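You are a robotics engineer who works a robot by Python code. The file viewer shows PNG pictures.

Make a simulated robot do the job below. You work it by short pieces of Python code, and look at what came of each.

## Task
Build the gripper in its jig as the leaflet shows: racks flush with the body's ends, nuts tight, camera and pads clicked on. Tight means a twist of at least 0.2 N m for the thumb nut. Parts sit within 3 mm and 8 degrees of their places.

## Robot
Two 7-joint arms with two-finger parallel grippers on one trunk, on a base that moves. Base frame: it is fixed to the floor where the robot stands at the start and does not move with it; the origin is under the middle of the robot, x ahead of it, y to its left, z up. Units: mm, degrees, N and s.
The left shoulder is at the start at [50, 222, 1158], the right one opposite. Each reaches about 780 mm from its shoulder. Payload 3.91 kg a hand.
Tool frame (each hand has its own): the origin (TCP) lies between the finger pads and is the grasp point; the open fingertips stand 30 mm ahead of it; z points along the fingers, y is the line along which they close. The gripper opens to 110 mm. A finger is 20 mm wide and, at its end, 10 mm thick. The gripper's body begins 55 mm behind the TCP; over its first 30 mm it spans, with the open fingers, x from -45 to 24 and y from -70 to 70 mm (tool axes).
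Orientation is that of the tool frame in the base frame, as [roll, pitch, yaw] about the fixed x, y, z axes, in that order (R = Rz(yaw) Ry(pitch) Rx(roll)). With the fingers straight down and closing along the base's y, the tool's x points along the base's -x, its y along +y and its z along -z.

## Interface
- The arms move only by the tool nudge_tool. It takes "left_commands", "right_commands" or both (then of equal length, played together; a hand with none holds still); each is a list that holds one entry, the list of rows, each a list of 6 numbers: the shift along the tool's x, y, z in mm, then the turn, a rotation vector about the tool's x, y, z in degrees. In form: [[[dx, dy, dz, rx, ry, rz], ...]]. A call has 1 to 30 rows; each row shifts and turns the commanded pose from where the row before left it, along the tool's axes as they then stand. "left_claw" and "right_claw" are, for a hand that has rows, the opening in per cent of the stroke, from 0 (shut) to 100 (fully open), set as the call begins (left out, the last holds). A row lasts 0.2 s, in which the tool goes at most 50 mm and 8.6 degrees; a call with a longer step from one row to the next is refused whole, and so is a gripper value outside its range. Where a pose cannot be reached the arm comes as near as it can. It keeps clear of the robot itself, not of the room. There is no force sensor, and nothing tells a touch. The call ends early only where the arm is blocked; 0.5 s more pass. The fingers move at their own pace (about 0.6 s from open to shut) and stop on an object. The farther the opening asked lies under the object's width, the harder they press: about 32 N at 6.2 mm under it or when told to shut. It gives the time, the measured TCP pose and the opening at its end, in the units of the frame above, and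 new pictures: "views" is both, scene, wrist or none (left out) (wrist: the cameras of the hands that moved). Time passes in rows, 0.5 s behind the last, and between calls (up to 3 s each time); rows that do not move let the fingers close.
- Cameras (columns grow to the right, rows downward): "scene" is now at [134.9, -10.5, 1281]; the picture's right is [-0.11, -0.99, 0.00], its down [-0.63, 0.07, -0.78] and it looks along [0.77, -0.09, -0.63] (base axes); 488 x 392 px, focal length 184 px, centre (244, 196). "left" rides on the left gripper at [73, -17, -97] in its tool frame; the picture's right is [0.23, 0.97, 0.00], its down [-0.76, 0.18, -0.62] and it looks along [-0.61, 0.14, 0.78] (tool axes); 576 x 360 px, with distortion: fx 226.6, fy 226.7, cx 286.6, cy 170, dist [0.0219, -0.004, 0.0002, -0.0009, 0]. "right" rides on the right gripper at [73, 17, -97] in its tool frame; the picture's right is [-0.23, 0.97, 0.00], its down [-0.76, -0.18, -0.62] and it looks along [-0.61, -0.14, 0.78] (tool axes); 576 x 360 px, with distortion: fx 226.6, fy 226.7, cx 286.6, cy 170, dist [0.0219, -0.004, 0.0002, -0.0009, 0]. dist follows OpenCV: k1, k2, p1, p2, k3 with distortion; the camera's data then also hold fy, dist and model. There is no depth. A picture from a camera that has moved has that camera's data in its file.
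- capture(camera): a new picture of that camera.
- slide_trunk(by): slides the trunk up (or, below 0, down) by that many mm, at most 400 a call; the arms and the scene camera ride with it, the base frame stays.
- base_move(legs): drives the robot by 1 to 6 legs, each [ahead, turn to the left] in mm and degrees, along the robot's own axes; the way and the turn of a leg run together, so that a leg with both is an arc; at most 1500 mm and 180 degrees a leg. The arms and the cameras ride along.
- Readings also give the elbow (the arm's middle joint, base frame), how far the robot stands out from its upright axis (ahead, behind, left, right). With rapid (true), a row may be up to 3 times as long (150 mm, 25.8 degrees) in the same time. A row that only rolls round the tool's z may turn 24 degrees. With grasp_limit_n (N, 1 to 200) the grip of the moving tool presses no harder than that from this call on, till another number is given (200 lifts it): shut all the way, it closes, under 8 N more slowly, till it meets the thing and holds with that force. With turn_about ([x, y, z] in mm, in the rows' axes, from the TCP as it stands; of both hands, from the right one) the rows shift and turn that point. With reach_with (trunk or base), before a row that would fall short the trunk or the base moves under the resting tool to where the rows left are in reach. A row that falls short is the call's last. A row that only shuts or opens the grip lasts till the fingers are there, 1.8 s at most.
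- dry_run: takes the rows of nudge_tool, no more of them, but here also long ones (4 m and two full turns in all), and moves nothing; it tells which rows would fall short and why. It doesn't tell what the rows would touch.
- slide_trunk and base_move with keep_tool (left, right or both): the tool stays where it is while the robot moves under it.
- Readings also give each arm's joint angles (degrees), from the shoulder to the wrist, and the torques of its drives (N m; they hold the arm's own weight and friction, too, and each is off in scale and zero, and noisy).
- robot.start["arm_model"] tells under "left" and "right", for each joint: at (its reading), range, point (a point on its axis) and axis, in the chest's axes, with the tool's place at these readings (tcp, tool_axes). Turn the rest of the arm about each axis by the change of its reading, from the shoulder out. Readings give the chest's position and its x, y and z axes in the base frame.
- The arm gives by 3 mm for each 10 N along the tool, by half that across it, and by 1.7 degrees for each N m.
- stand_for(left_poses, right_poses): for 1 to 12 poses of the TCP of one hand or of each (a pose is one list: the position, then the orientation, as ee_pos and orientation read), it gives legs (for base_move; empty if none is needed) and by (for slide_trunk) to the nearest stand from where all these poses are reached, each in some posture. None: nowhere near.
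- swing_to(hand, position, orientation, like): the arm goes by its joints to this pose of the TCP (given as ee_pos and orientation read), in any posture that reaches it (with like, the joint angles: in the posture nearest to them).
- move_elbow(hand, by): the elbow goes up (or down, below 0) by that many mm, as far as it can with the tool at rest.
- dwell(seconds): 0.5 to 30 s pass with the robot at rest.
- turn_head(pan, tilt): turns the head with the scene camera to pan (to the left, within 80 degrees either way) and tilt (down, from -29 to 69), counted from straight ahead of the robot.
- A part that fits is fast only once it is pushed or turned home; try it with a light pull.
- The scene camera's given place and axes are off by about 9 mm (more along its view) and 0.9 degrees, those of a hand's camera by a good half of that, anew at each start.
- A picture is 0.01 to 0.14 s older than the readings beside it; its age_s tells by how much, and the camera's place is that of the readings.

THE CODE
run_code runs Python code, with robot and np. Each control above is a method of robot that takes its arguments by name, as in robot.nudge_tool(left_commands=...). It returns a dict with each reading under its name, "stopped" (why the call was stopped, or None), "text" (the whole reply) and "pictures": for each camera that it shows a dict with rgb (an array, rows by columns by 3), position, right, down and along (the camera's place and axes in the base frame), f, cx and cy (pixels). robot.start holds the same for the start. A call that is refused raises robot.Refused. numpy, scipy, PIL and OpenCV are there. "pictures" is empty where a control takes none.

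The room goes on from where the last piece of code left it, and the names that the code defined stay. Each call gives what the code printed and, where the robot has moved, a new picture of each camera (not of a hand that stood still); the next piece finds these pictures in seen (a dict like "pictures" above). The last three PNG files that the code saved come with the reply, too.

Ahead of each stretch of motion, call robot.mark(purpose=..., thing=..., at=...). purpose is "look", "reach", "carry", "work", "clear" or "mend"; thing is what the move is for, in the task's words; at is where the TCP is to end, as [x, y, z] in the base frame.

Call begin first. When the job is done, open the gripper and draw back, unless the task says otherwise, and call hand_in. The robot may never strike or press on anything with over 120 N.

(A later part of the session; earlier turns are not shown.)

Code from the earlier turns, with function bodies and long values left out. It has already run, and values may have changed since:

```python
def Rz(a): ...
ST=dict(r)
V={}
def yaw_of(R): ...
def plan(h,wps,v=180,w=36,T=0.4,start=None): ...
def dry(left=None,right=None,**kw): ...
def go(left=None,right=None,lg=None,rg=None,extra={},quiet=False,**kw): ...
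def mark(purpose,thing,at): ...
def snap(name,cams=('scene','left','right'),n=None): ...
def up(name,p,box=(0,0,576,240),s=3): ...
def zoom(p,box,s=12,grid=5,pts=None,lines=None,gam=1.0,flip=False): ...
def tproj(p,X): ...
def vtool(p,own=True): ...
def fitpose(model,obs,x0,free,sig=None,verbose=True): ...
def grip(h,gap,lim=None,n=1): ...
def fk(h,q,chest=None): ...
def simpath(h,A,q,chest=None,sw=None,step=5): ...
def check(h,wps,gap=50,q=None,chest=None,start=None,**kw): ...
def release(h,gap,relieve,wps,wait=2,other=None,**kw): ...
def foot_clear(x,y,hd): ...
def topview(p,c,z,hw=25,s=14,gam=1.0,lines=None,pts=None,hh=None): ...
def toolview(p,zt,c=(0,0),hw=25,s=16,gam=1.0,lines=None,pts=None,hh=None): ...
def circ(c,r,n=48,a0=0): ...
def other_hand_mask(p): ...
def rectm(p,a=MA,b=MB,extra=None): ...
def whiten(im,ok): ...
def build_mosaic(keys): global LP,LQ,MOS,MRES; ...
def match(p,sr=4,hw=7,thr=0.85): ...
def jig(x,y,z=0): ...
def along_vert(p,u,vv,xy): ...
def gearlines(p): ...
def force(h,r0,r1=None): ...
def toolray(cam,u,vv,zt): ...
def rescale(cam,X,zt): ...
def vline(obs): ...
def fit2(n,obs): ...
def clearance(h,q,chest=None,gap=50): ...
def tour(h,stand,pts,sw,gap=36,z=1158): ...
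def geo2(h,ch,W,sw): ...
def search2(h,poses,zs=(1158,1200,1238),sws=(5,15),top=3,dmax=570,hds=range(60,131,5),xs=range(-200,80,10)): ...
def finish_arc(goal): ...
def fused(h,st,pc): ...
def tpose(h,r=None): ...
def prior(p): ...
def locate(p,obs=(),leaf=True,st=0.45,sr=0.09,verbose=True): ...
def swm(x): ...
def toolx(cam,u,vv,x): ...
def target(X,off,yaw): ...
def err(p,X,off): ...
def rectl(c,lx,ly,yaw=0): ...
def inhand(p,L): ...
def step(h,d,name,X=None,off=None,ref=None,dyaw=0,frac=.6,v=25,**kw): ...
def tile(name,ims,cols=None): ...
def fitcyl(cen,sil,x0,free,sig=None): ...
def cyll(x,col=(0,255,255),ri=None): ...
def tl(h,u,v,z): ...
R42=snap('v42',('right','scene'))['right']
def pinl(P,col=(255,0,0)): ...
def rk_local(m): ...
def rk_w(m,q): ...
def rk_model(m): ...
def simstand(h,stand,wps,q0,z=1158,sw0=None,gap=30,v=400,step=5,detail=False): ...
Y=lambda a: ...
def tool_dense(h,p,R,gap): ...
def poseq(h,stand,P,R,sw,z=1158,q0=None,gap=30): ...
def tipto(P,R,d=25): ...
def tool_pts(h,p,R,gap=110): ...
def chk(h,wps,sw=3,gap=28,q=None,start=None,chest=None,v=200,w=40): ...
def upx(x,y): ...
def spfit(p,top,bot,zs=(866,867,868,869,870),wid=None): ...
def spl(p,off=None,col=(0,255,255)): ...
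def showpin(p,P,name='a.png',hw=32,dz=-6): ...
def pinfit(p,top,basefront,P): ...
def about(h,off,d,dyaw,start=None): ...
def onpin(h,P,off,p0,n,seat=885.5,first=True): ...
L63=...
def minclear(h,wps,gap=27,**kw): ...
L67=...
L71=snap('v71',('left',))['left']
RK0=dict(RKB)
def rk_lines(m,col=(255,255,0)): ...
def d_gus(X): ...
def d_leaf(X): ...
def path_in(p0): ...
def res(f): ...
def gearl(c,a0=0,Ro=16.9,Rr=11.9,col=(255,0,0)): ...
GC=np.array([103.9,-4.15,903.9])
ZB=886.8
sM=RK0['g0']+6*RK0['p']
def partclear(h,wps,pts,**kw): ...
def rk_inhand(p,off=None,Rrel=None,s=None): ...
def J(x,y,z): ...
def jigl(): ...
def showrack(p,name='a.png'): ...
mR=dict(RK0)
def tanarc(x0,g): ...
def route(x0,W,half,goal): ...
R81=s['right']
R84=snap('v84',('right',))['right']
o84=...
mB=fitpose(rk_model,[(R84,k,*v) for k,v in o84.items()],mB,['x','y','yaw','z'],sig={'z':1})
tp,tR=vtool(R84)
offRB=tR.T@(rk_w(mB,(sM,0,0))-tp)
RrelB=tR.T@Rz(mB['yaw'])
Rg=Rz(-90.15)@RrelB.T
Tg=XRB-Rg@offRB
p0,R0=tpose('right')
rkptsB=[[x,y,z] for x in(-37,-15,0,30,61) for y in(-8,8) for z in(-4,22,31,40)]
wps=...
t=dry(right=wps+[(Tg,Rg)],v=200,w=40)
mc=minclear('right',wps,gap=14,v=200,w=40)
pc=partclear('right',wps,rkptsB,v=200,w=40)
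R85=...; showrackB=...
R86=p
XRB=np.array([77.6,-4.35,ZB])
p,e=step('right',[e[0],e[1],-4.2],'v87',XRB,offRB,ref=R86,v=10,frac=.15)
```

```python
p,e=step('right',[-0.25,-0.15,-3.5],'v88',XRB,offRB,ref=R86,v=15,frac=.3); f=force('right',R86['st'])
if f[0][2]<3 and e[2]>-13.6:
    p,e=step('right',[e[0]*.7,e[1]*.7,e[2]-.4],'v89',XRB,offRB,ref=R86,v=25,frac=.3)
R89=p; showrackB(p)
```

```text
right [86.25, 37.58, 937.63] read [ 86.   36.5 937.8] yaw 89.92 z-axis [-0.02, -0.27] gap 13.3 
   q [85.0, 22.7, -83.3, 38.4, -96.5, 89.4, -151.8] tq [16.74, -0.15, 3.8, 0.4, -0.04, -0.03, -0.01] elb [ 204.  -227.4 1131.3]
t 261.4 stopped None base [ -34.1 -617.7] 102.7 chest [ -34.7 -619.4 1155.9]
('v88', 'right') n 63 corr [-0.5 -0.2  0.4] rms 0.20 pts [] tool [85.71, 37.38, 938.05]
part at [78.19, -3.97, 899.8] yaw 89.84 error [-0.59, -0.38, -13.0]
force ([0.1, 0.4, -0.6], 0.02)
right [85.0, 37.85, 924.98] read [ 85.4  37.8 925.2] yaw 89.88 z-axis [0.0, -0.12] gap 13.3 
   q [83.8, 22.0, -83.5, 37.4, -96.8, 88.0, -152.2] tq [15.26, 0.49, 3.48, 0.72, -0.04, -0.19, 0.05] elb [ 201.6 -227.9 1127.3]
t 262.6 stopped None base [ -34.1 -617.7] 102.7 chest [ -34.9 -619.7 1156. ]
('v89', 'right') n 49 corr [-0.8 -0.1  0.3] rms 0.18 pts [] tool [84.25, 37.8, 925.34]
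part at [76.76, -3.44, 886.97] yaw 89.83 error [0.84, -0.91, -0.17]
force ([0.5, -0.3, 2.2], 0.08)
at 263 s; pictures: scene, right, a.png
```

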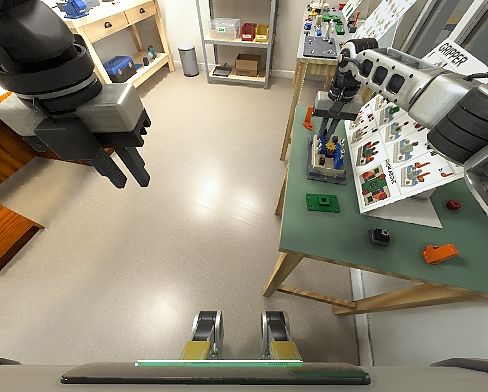

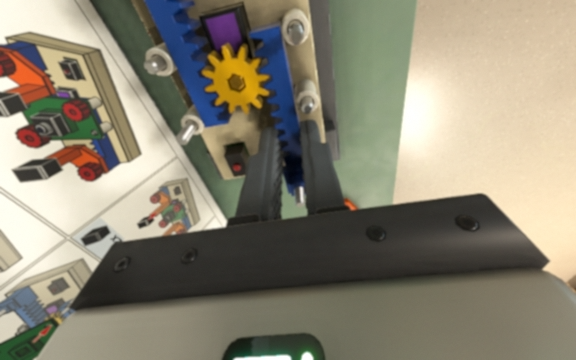

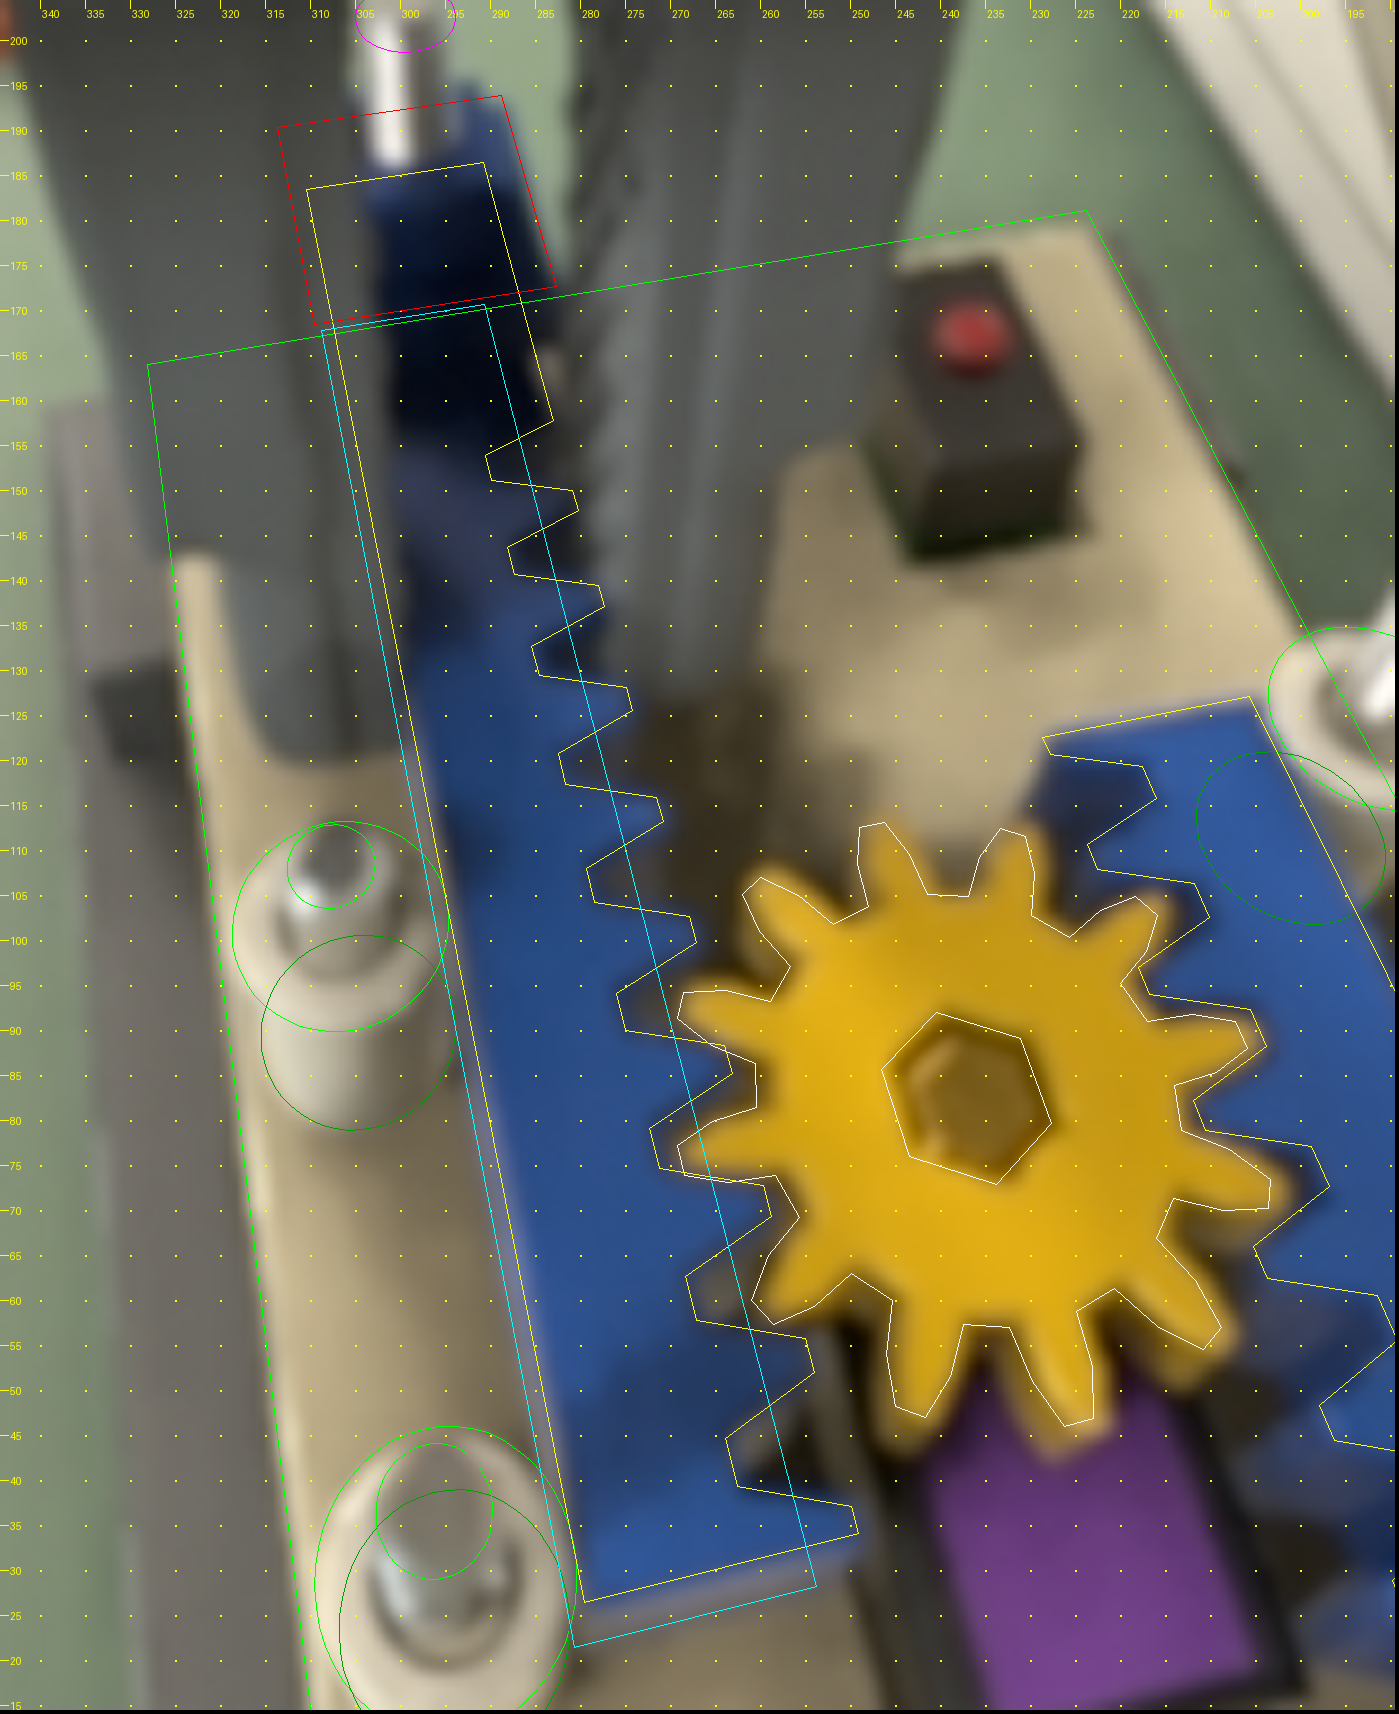

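```python
p0,R0=tpose('right')
mark('clear','rack',p0+[0,0,55])
release('right',26,[0.3,-0.3,0.3],[(p0+[0,0,55],R0)],v=120)
s=snap('v90',('right','scene')); R90=s['right']; locate(R90)
mF=dict(RK0); mF.update(x=77.3,y=71.9,z=ZB,yaw=-90.15)
tile('b.png',[zoom(R90,(190,5,335,175),s=8,lines=[(tproj(R90,l),c) for l,c in rk_lines(mF)+rk_lines(mR)],gam=.85,flip=True)],1)
vs=[R81,R42,L67,L71,L63,V['v28']['right']]
tile('a.png',[topview(p,(90,-178),855,hw=36,hh=52,s=8,gam=.7) for p in vs],3)
```

```text
right [84.95, 36.72, 978.12] read [ 85.2  36.4 977.9] yaw 89.77 z-axis [-0.04, -0.03] gap 26.5 
   q [88.9, 23.0, -82.8, 39.5, -95.9, 93.5, -151.1] tq [17.06, -0.4, 3.84, 0.0, 0.0, 0.05, -0.05] elb [ 207.1 -224.2 1152.4]
t 264.6 stopped None base [ -34.1 -617.7] 102.7 chest [ -34.7 -619.5 1155.9]
('v90', 'right') n 79 corr [-0.6 -0.3  0.7] rms 0.13 pts [] tool [84.17, 36.59, 978.94]
at 265 s; pictures: scene, right, b.png, a.png
```

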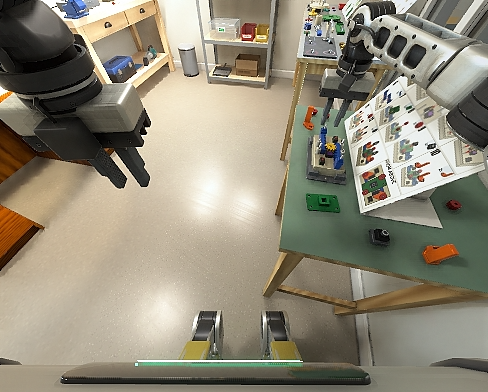

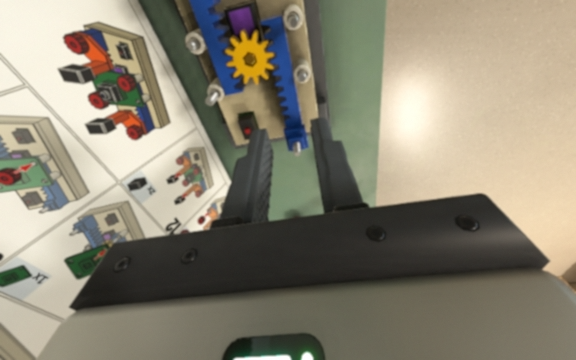

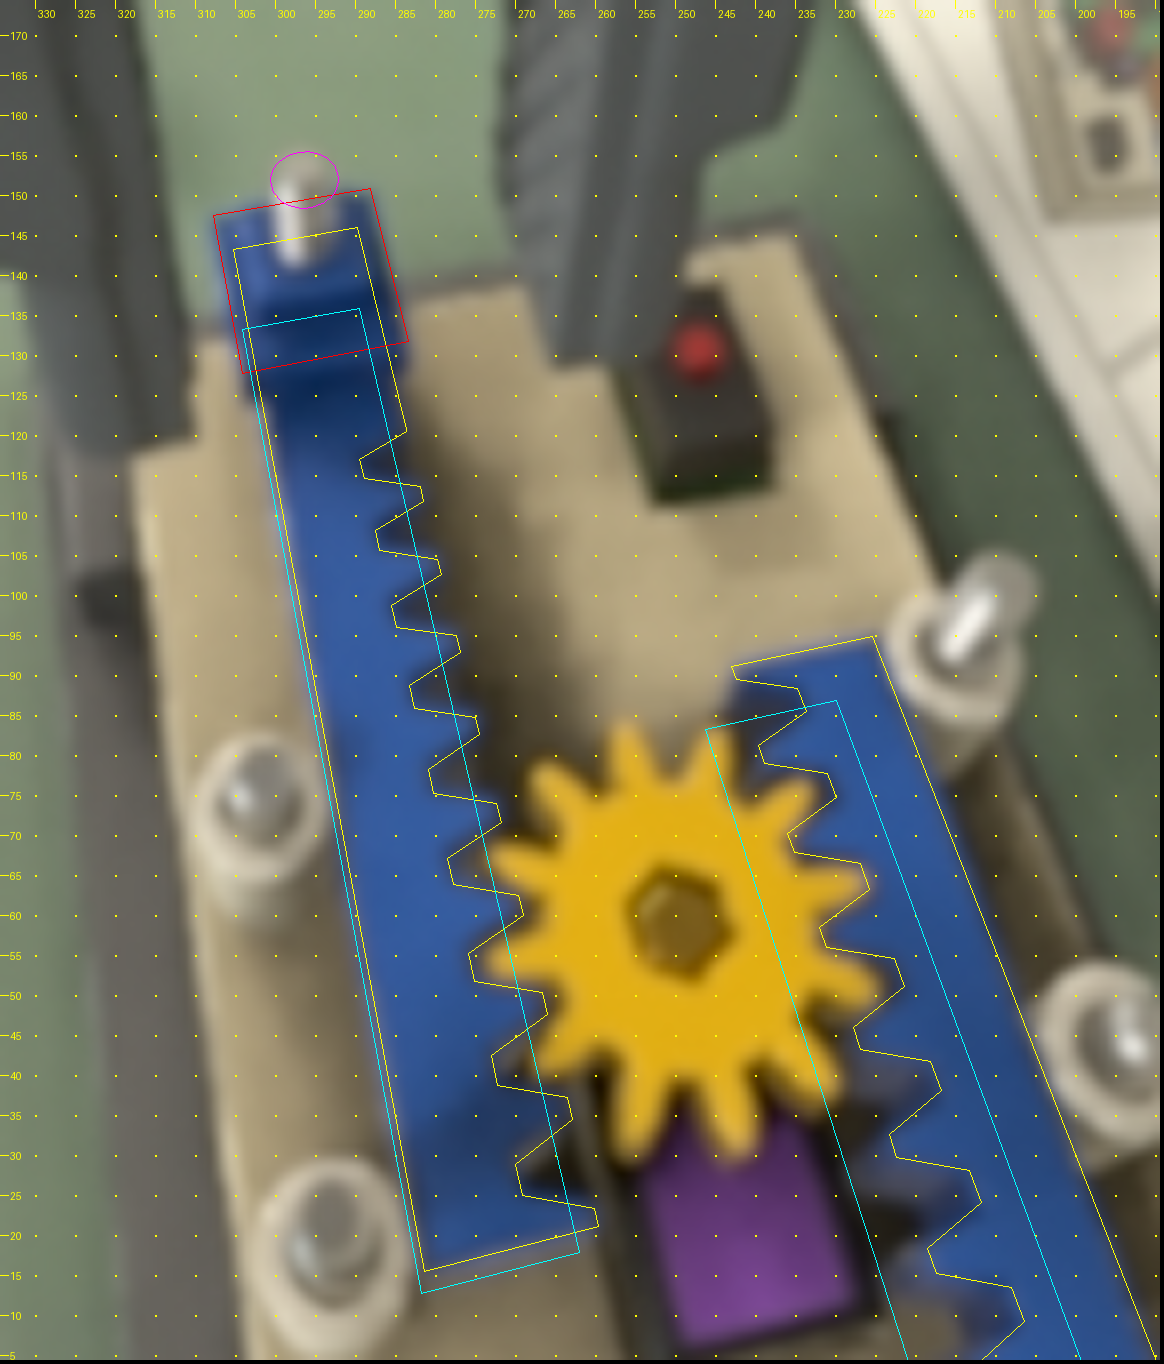

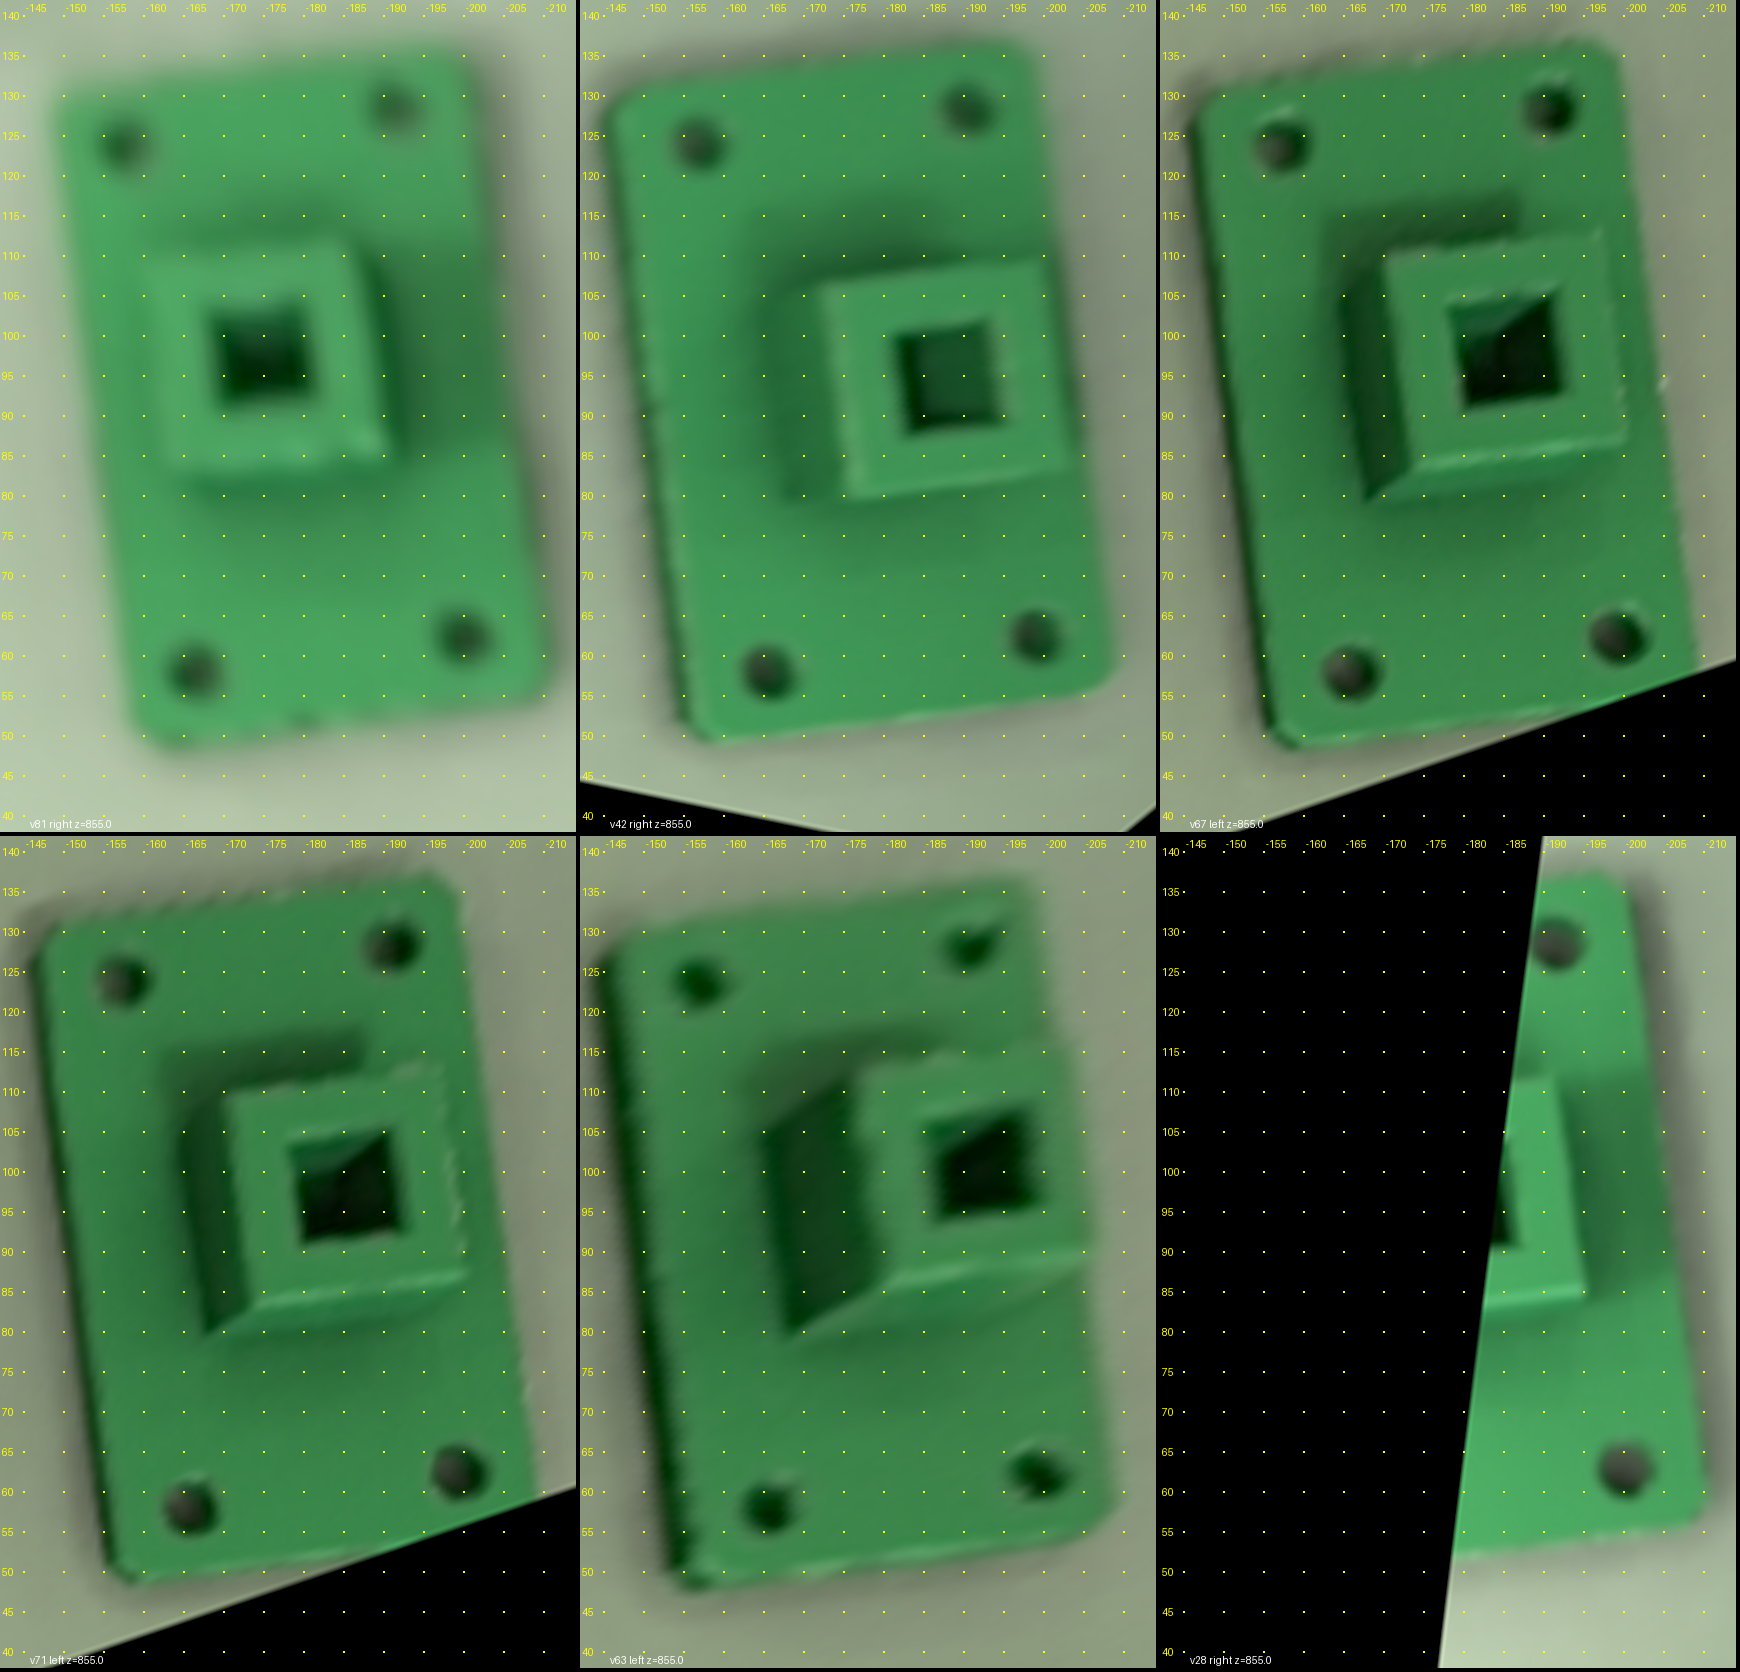

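```python
def tv2px(p,x,y,z): return tuple(tproj(p,[x,y,z])[0])
def tvp(p,px,py,col,row,c=(90,-178),z=855,hw=36,hh=52,s=8):
    px-=col*(2*hw*s+4); py-=row*(2*hh*s+4); return tv2px(p,c[0]+hh-(py+.5)/s,c[1]+hw-(px+.5)/s,z)
CV=dict(x=93,y=-178.4,z=851,yaw=7.5,t=4,hb=9,b=12.5,sk=6.2,hx=33.5,hy=17,px=41,py=25)
def cv_local(m):
    t=m['t']; T=t+m['hb']; d={}
    for n,sx,sy in (('BL',1,1),('BR',1,-1),('FL',-1,1),('FR',-1,-1)):
        d['h'+n]=[sx*m['hx'],sy*m['hy'],t]; d['b'+n]=[sx*m['b'],sy*m['b'],T]; d['f'+n]=[sx*m['b'],sy*m['b'],t]; d['s'+n]=[sx*m['sk'],sy*m['sk'],T]
    return d
def cv_model(m): return {k:rk_w(m,q) for k,q in cv_local(m).items()}
ob=[]
for p,col,row,d in ((R81,0,0,dict(hBL=(124,146),hBR=(393,108),hFL=(196,672),hFR=(465,636),sBL=(207,312),sBR=(307,300),sFL=(220,406),sFR=(320,394),bFR=(386,447),bBR=(352,240))),
  (R42,1,0,dict(hBL=(702,143),hBR=(968,109),hFL=(770,673),hFR=(1036,637),sBL=(891,332),sBR=(990,318),sFL=(904,437),sFR=(1004,424),bBL=(815,283),bFL=(846,498),bBR=(1040,257))),
  (L67,2,0,dict(hBL=(1283,145),hBR=(1551,109),hFL=(1352,674),hFR=(1620,638),sBL=(1447,303),sBR=(1559,287),sFL=(1463,409),sFR=(1567,396),bBL=(1384,253),bBR=(1602,229),bFL=(1412,468),bFR=(1628,439),fFL=(1366,503))),
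  (L71,0,1,dict(hBL=(124,981),hBR=(392,944),hFL=(191,1510),hFR=(459,1474),sBL=(287,1142),sBR=(394,1127),sFL=(301,1245),sFR=(408,1232),bBL=(226,1090),bFL=(251,1306),bFR=(468,1273),fFL=(205,1337))),
  (L63,1,1,dict(hBL=(702,982),hFL=(770,1508),sBL=(921,1125),sBR=(1030,1106),sFL=(933,1224),sFR=(1043,1208),fFL=(785,1338),fBL=(762,1130)))):
    ob+=[(p,k,*tvp(p,*v,col,row)) for k,v in d.items()]
CV=fitpose(cv_model,ob,CV,['x','y','z','yaw','hb','b','sk','hx','hy'])
def cv_lines(m,tf=None):
    tf=tf or (lambda q:rk_w(m,q)); t=m['t']; T=t+m['hb']; sq=lambda a,b,z:[tf(np.array(q,float)) for q in ((a,b,z),(a,-b,z),(-a,-b,z),(-a,b,z),(a,b,z))]
    L=[(sq(m['px'],m['py'],t),(255,255,0)),(sq(m['b'],m['b'],T),(255,0,0)),(sq(m['sk'],m['sk'],T),(255,0,0))]
    for sx in(-1,1):
        for sy in(-1,1): L+=[([tf(q) for q in circ(np.array([sx*m['hx'],sy*m['hy'],t]),3.5)],(255,0,255))]
    return L
tile('a.png',[topview(p,(93,-178),855,hw=36,hh=48,s=8,gam=.7,lines=cv_lines(CV)) for p in (R81,L67,V['v28']['right'])],3)
```

```text
{'x': '93.37+-0.05', 'y': '-178.73+-0.07', 'z': '850.66+-0.12', 'yaw': '7.34+-0.09', 'hb': '10.51+-0.11', 'b': '12.84+-0.04', 'sk': '6.27+-0.04', 'hx': '33.43+-0.06', 'hy': '16.89+-0.07'} res [-0.3  0.3 -0.1  0.1  0.1 -0.   0.3 -0.2  0.2  0.2 -0.1  0.3  0.3 -0.6 -0.  -0.4  0.4  0.  -0.3  0.4  0.   0.2 -0.1  0.3  0.1  0.4 -0.3  0.2  0.4  0.1 -0.3
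  0.2  0.4  0.2 -0.1  0.4 -1.4  0.3 -1.   0.4  0.   0.3 -0.1  0.3 -0.   0.2  0.1  0.4  0.1  0.2 -0.3 -0.2  0.9 -0.2  0.2  0.1  0.1  0.2 -0.5 -0.6  0.2  0.1
 -0.4 -0.5 -0.2 -0.6  0.5 -0.1  0.1  0.4  0.1  0.1 -0.1  0.3 -0.1  0.1  0.   0.1  0.4 -0.   0.1 -0.1  0.5  0.1  0.1 -0.5 -0.3 -0.4  0.  -1.1  0.3 -0.5  0.2
  0.2 -0.1 -0.   0.8  0.5  0.7  0.   0.2  0.   0.4 -0.2  0.1 -0.4  0.  -0.7]
at 265 s; pictures: a.png
```

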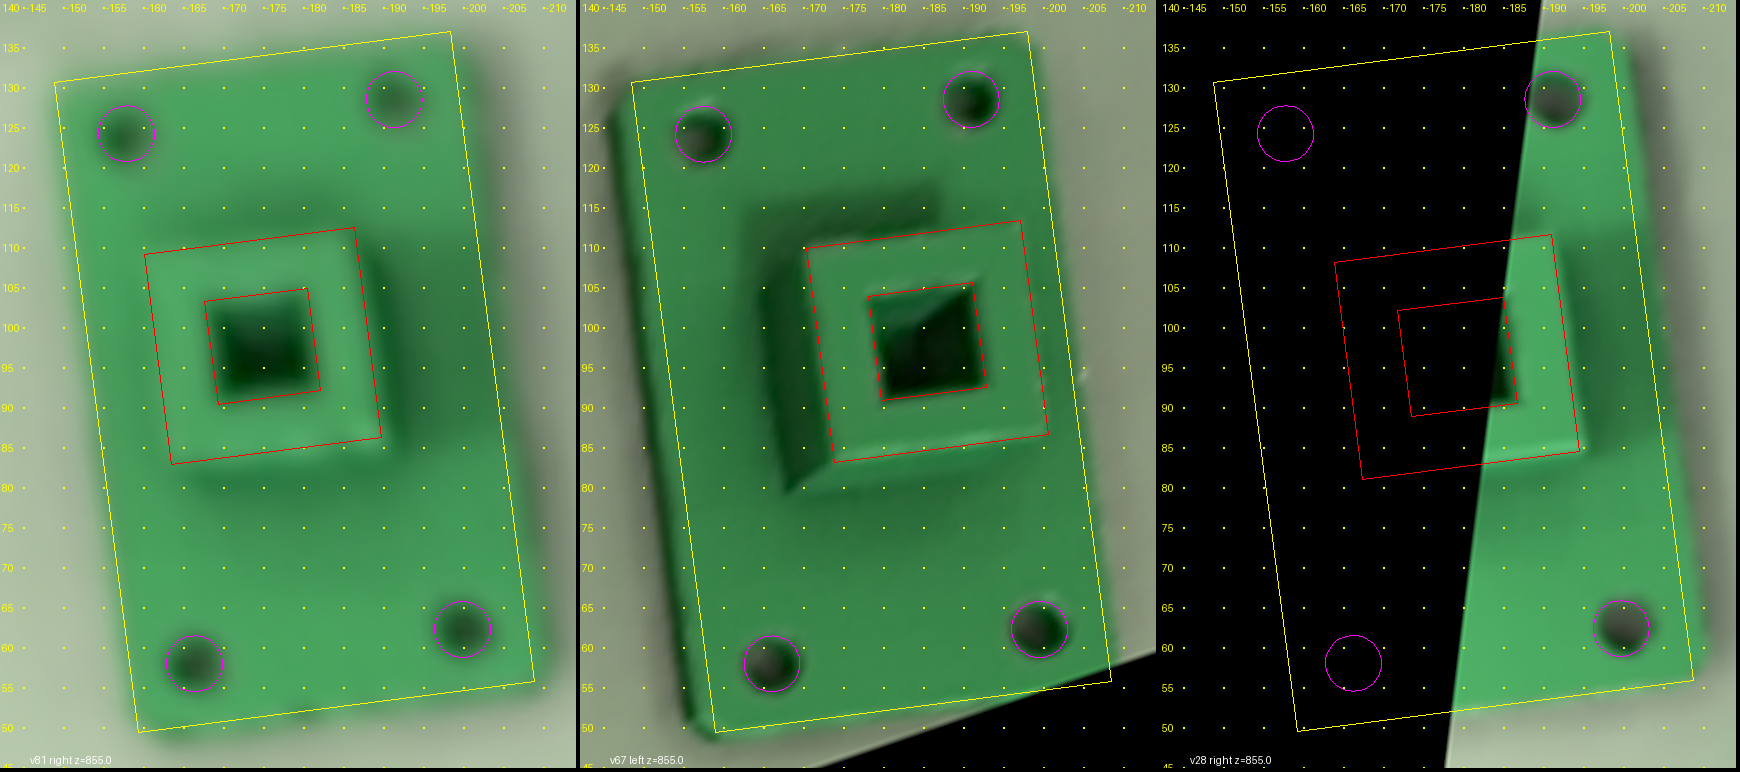

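```python
CV.update(px=41.5,py=25.7); GCV=np.array([CV['x'],CV['y'],886.4]); Rc=Y(97.35)
wps=[([90,-110,975],Y(95)),(GCV+[0,8,52],Rc),(GCV+[0,0,26],Rc,100)]
check('right',wps+[(GCV,Rc)],gap=42,v=200,w=40)
mark('reach','cover',GCV)
go(right=wps,rg=42,v=200,w=40)
s=snap('v91',('right',)); R91=s['right']; locate(R91)
tile('a.png',[topview(R91,(93,-178.7),854.7,hw=34,hh=48,s=12,gam=.7,lines=cv_lines(CV))],1)
```

```text
right ik err 0.1 0.0 clear arm/tool/wall [ 12.6  50.7 162.7] joint margins [81. 45. 60. 31. 62. 20. 20.] end q [  75.   54.  -87.  112. -102.   85. -117.] elbow [ 356.3 -294.  1106.3]
right [94.87, -179.95, 913.37] read [  94.8 -180.7  913.3] yaw 97.67 z-axis [-0.1, 0.12] gap 42.6 
   q [76.5, 55.5, -84.0, 113.9, -99.2, 88.2, -117.0] tq [10.06, 1.47, 5.86, 0.81, -0.02, -0.13, -0.03] elb [ 358.8 -296.1 1117.1]
t 266.9 stopped None base [ -34.1 -617.7] 102.7 chest [ -34.8 -619.5 1155.9]
('v91', 'right') n 30 corr [-0.6  0.3 -0.1] rms 0.12 pts [] tool [94.18, -179.6, 913.38]
at 267 s; pictures: scene, right, a.png
```

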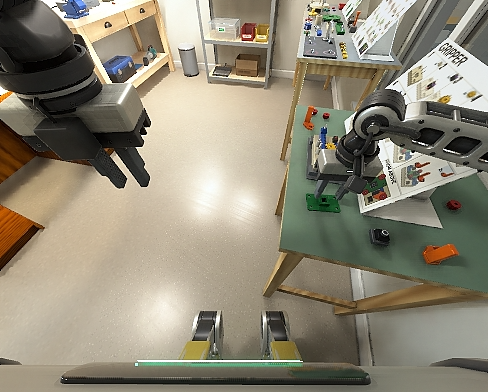

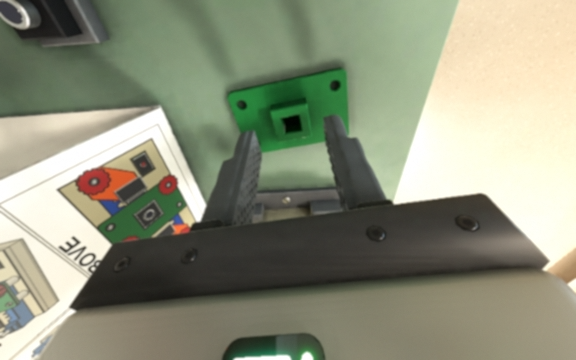

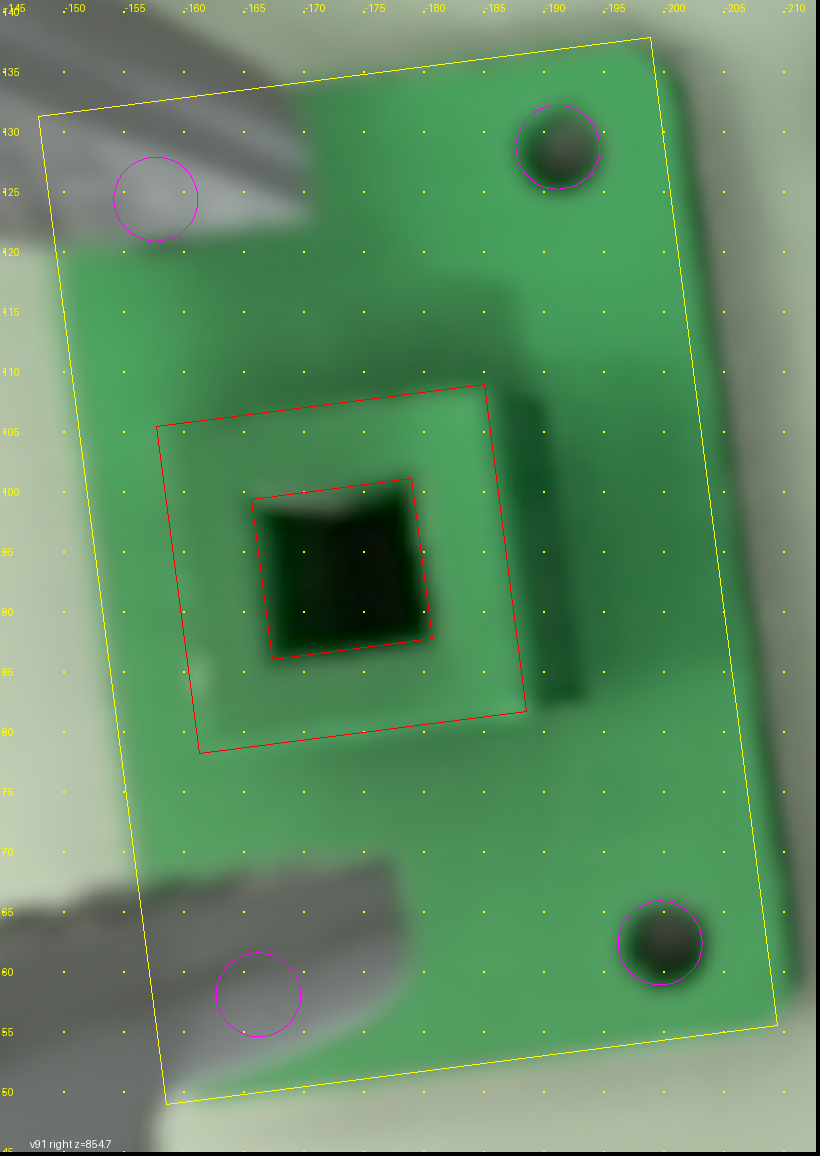

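```python
tp,tR=vtool(R91); d=np.array([93.15,-178.95,886.5])-tp; dy=97.35-yaw_of(tR); print(d,dy)
check('right',[(tpose('right')[0]+d,tpose('right')[1])],gap=42,v=60)
p,e=step('right',d,'v92',v=50,frac=.5,dyaw=dy,ref=R91); R92=p
tp,tR=vtool(p); print('cover centre in tool',tR.T@([93.15,-178.95,854.7]-tp))
grip('right',0)
R93=snap('v93',('right',))['right']; locate(R93); print(force('right',R92['st']))
tile('a.png',[topview(q,(93,-178.7),854.7,hw=34,hh=48,s=12,gam=.7,lines=cv_lines(CV)) for q in (R92,R93)],2)
```

```text
[ -1.    0.7 -26.9] -0.3428207687696272
right ik err 0.0 0.0 clear arm/tool/wall [ 33.8  50.3 160.2] joint margins [93. 77. 61. 30. 62. 27. 55.] end q [  74.   54.  -86.  112. -102.   85. -117.] elbow [ 357.2 -295.2 1104.6]
right [93.36, -177.12, 885.66] read [  92.8 -178.3  885. ] yaw 97.01 z-axis [-0.08, -0.03] gap 42.6 
   q [75.9, 54.7, -87.8, 112.3, -101.1, 84.4, -116.6] tq [10.08, 0.81, 5.79, 0.53, -0.09, -0.14, -0.04] elb [ 357.6 -293.7 1106.8]
t 268.1 stopped None base [ -34.1 -617.7] 102.7 chest [ -35.1 -617.6 1153. ]
('v92', 'right') n 24 corr [-0.6 -0.7  1. ] rms 0.12 pts [] tool [92.87, -177.65, 886.76]
force ([0.0, -0.4, 0.5], -0.01)
cover centre in tool [ 1.4 -0.1 32.1]
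right [93.35, -176.84, 885.47] read [  92.8 -178.1  884.7] yaw 97.00 z-axis [-0.07, -0.02] gap 24.9 
   q [75.9, 54.7, -87.8, 112.3, -101.2, 84.3, -116.6] tq [10.59, 1.11, 5.78, 0.65, 0.02, -0.01, 0.01] elb [ 357.6 -293.7 1106.8]
t 268.7 stopped None base [ -34.1 -617.7] 102.7 chest [ -35.1 -617.6 1153. ]
('v93', 'right') n 24 corr [-0.5 -0.6  0.9] rms 0.12 pts [] tool [92.98, -177.33, 886.43]
([-0.5, 0.7, -1.2], 0.05)
at 269 s; pictures: scene, right, a.png
```

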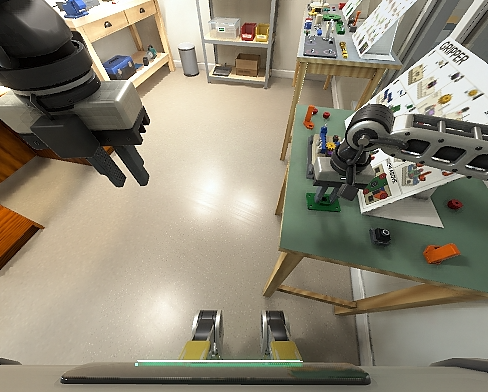

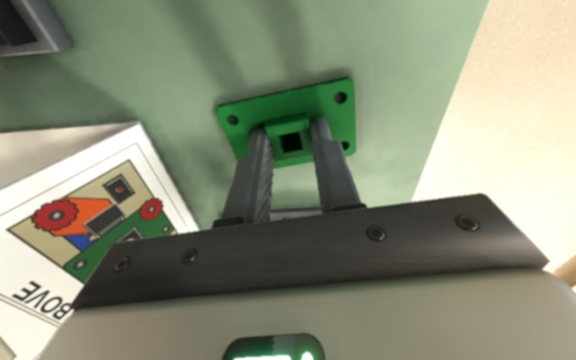

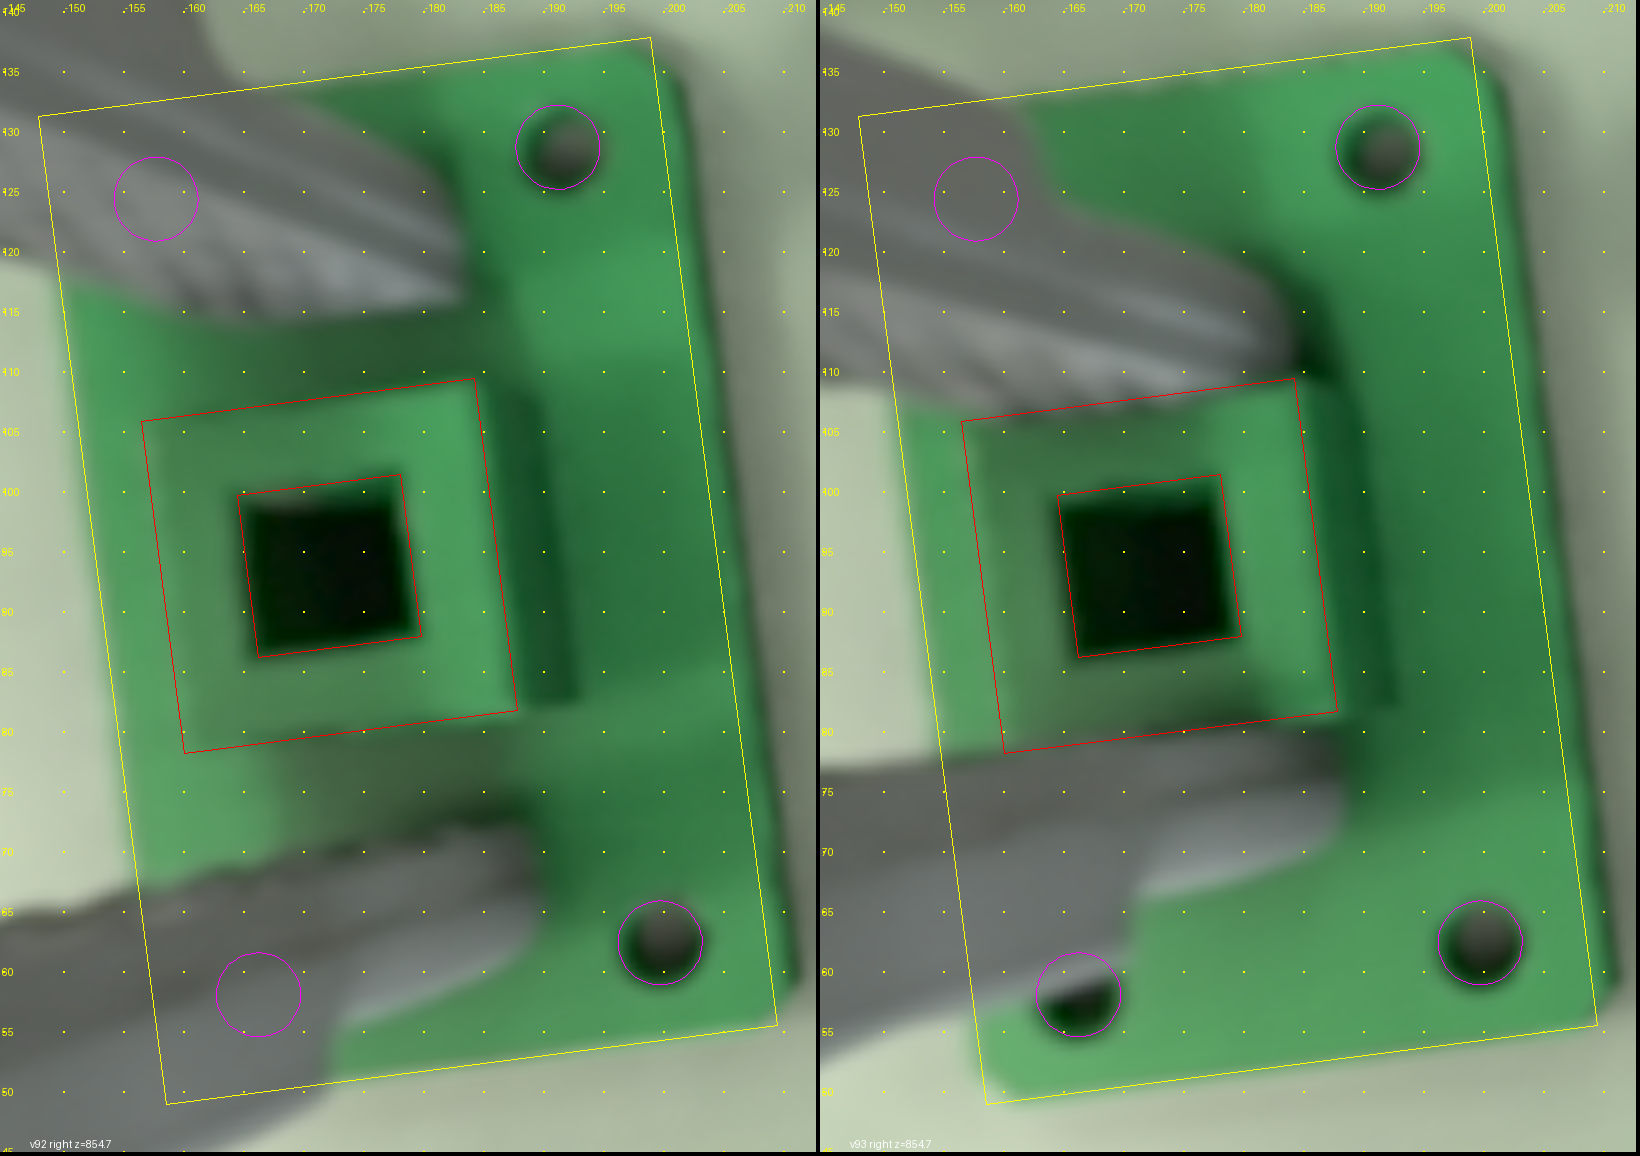

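```python
tp,tR=vtool(R93); offC=tR.T@(np.array([93.17,-178.8,850.8])-tp); RrelC=tR.T@Rz(7.4); print(offC)
XC=np.array([104.1,-4.05,904.8]); Rg=Rz(-0.15)@RrelC.T; Tg=XC-Rg@offC; print(Tg,yaw_of(Rg))
p0,R0=tpose('right')
wps=[(p0+[0,0,30],R0,100),([95,-150,975],Y(95)),([102,-70,990],Y(91)),(Tg+[0,-4,42],Rg),(Tg+[0,0,26],Rg,80)]
def armclear(h,wps,gap=27,**kw):
    out=simpath(h,plan(h,wps,**kw),np.array(ST[h+'_joint angles'])); C=np.array([clearance(h,o[0],None,gap) for o in out]); i=C[:,0].argmin(); return np.round(C.min(0),1),np.round(fk(h,out[i][0])[0])
ac=armclear('right',wps+[(Tg,Rg)],v=180); print(ac); t=dry(right=wps+[(Tg,Rg)],v=180)
def cv_inhand(p):
    tp,tR=vtool(p); Rw=tR@RrelC; o=tp+tR@offC; return cv_lines(CV,lambda q:o+Rw@q)
def pins_l(z=None):
    return [(circ(J(33.5*sx,17*sy,(923 if sx*sy>0 else 913) if z is None else z)+[.2,-.05,0],2.5),(0,255,0)) for sx in(-1,1) for sy in(-1,1)]
def showcov(p,name='a.png'):
    tile(name,[zoom(p,(205,65,365,185),s=11,lines=[(tproj(p,l),c) for l,c in pins_l()+cv_inhand(p)],gam=.8,flip=True)],1)
if 'every row' in t and ac[0][0]>8:
    mark('carry','cover',Tg)
    go(right=wps,v=180)
    s=snap('v94',('right','scene')); R94=s['right']; locate(R94); e=err(R94,XC,offC); showcov(R94)
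```

```text
[ 1.6 -0.  35.6]
[104.1  -2.6 940.4] 89.47341957609292
(array([ 13.4,  57.7, 162.4]), array([102., -58., 987.]))
rows 12 every row is in reach
right [104.43, -3.55, 967.34] read [104.   -5.1 968.2] yaw 89.50 z-axis [0.04, 0.27] gap 24.9 
   q [86.4, 35.8, -82.1, 62.9, -95.5, 93.6, -140.3] tq [15.07, 0.04, 5.31, 0.65, -0.07, -0.11, 0.02] elb [ 269.2 -242.7 1139.6]
t 271.2 stopped None base [ -34.1 -617.7] 102.7 chest [ -35.  -617.5 1153. ]
('v94', 'right') n 69 corr [-0.5 -0.5  0.5] rms 0.14 pts [] tool [103.83, -4.01, 967.8]
part at [103.87, -5.41, 932.16] yaw 89.46 error [0.23, 1.36, -27.36]
at 271 s; pictures: scene, right, a.png
```

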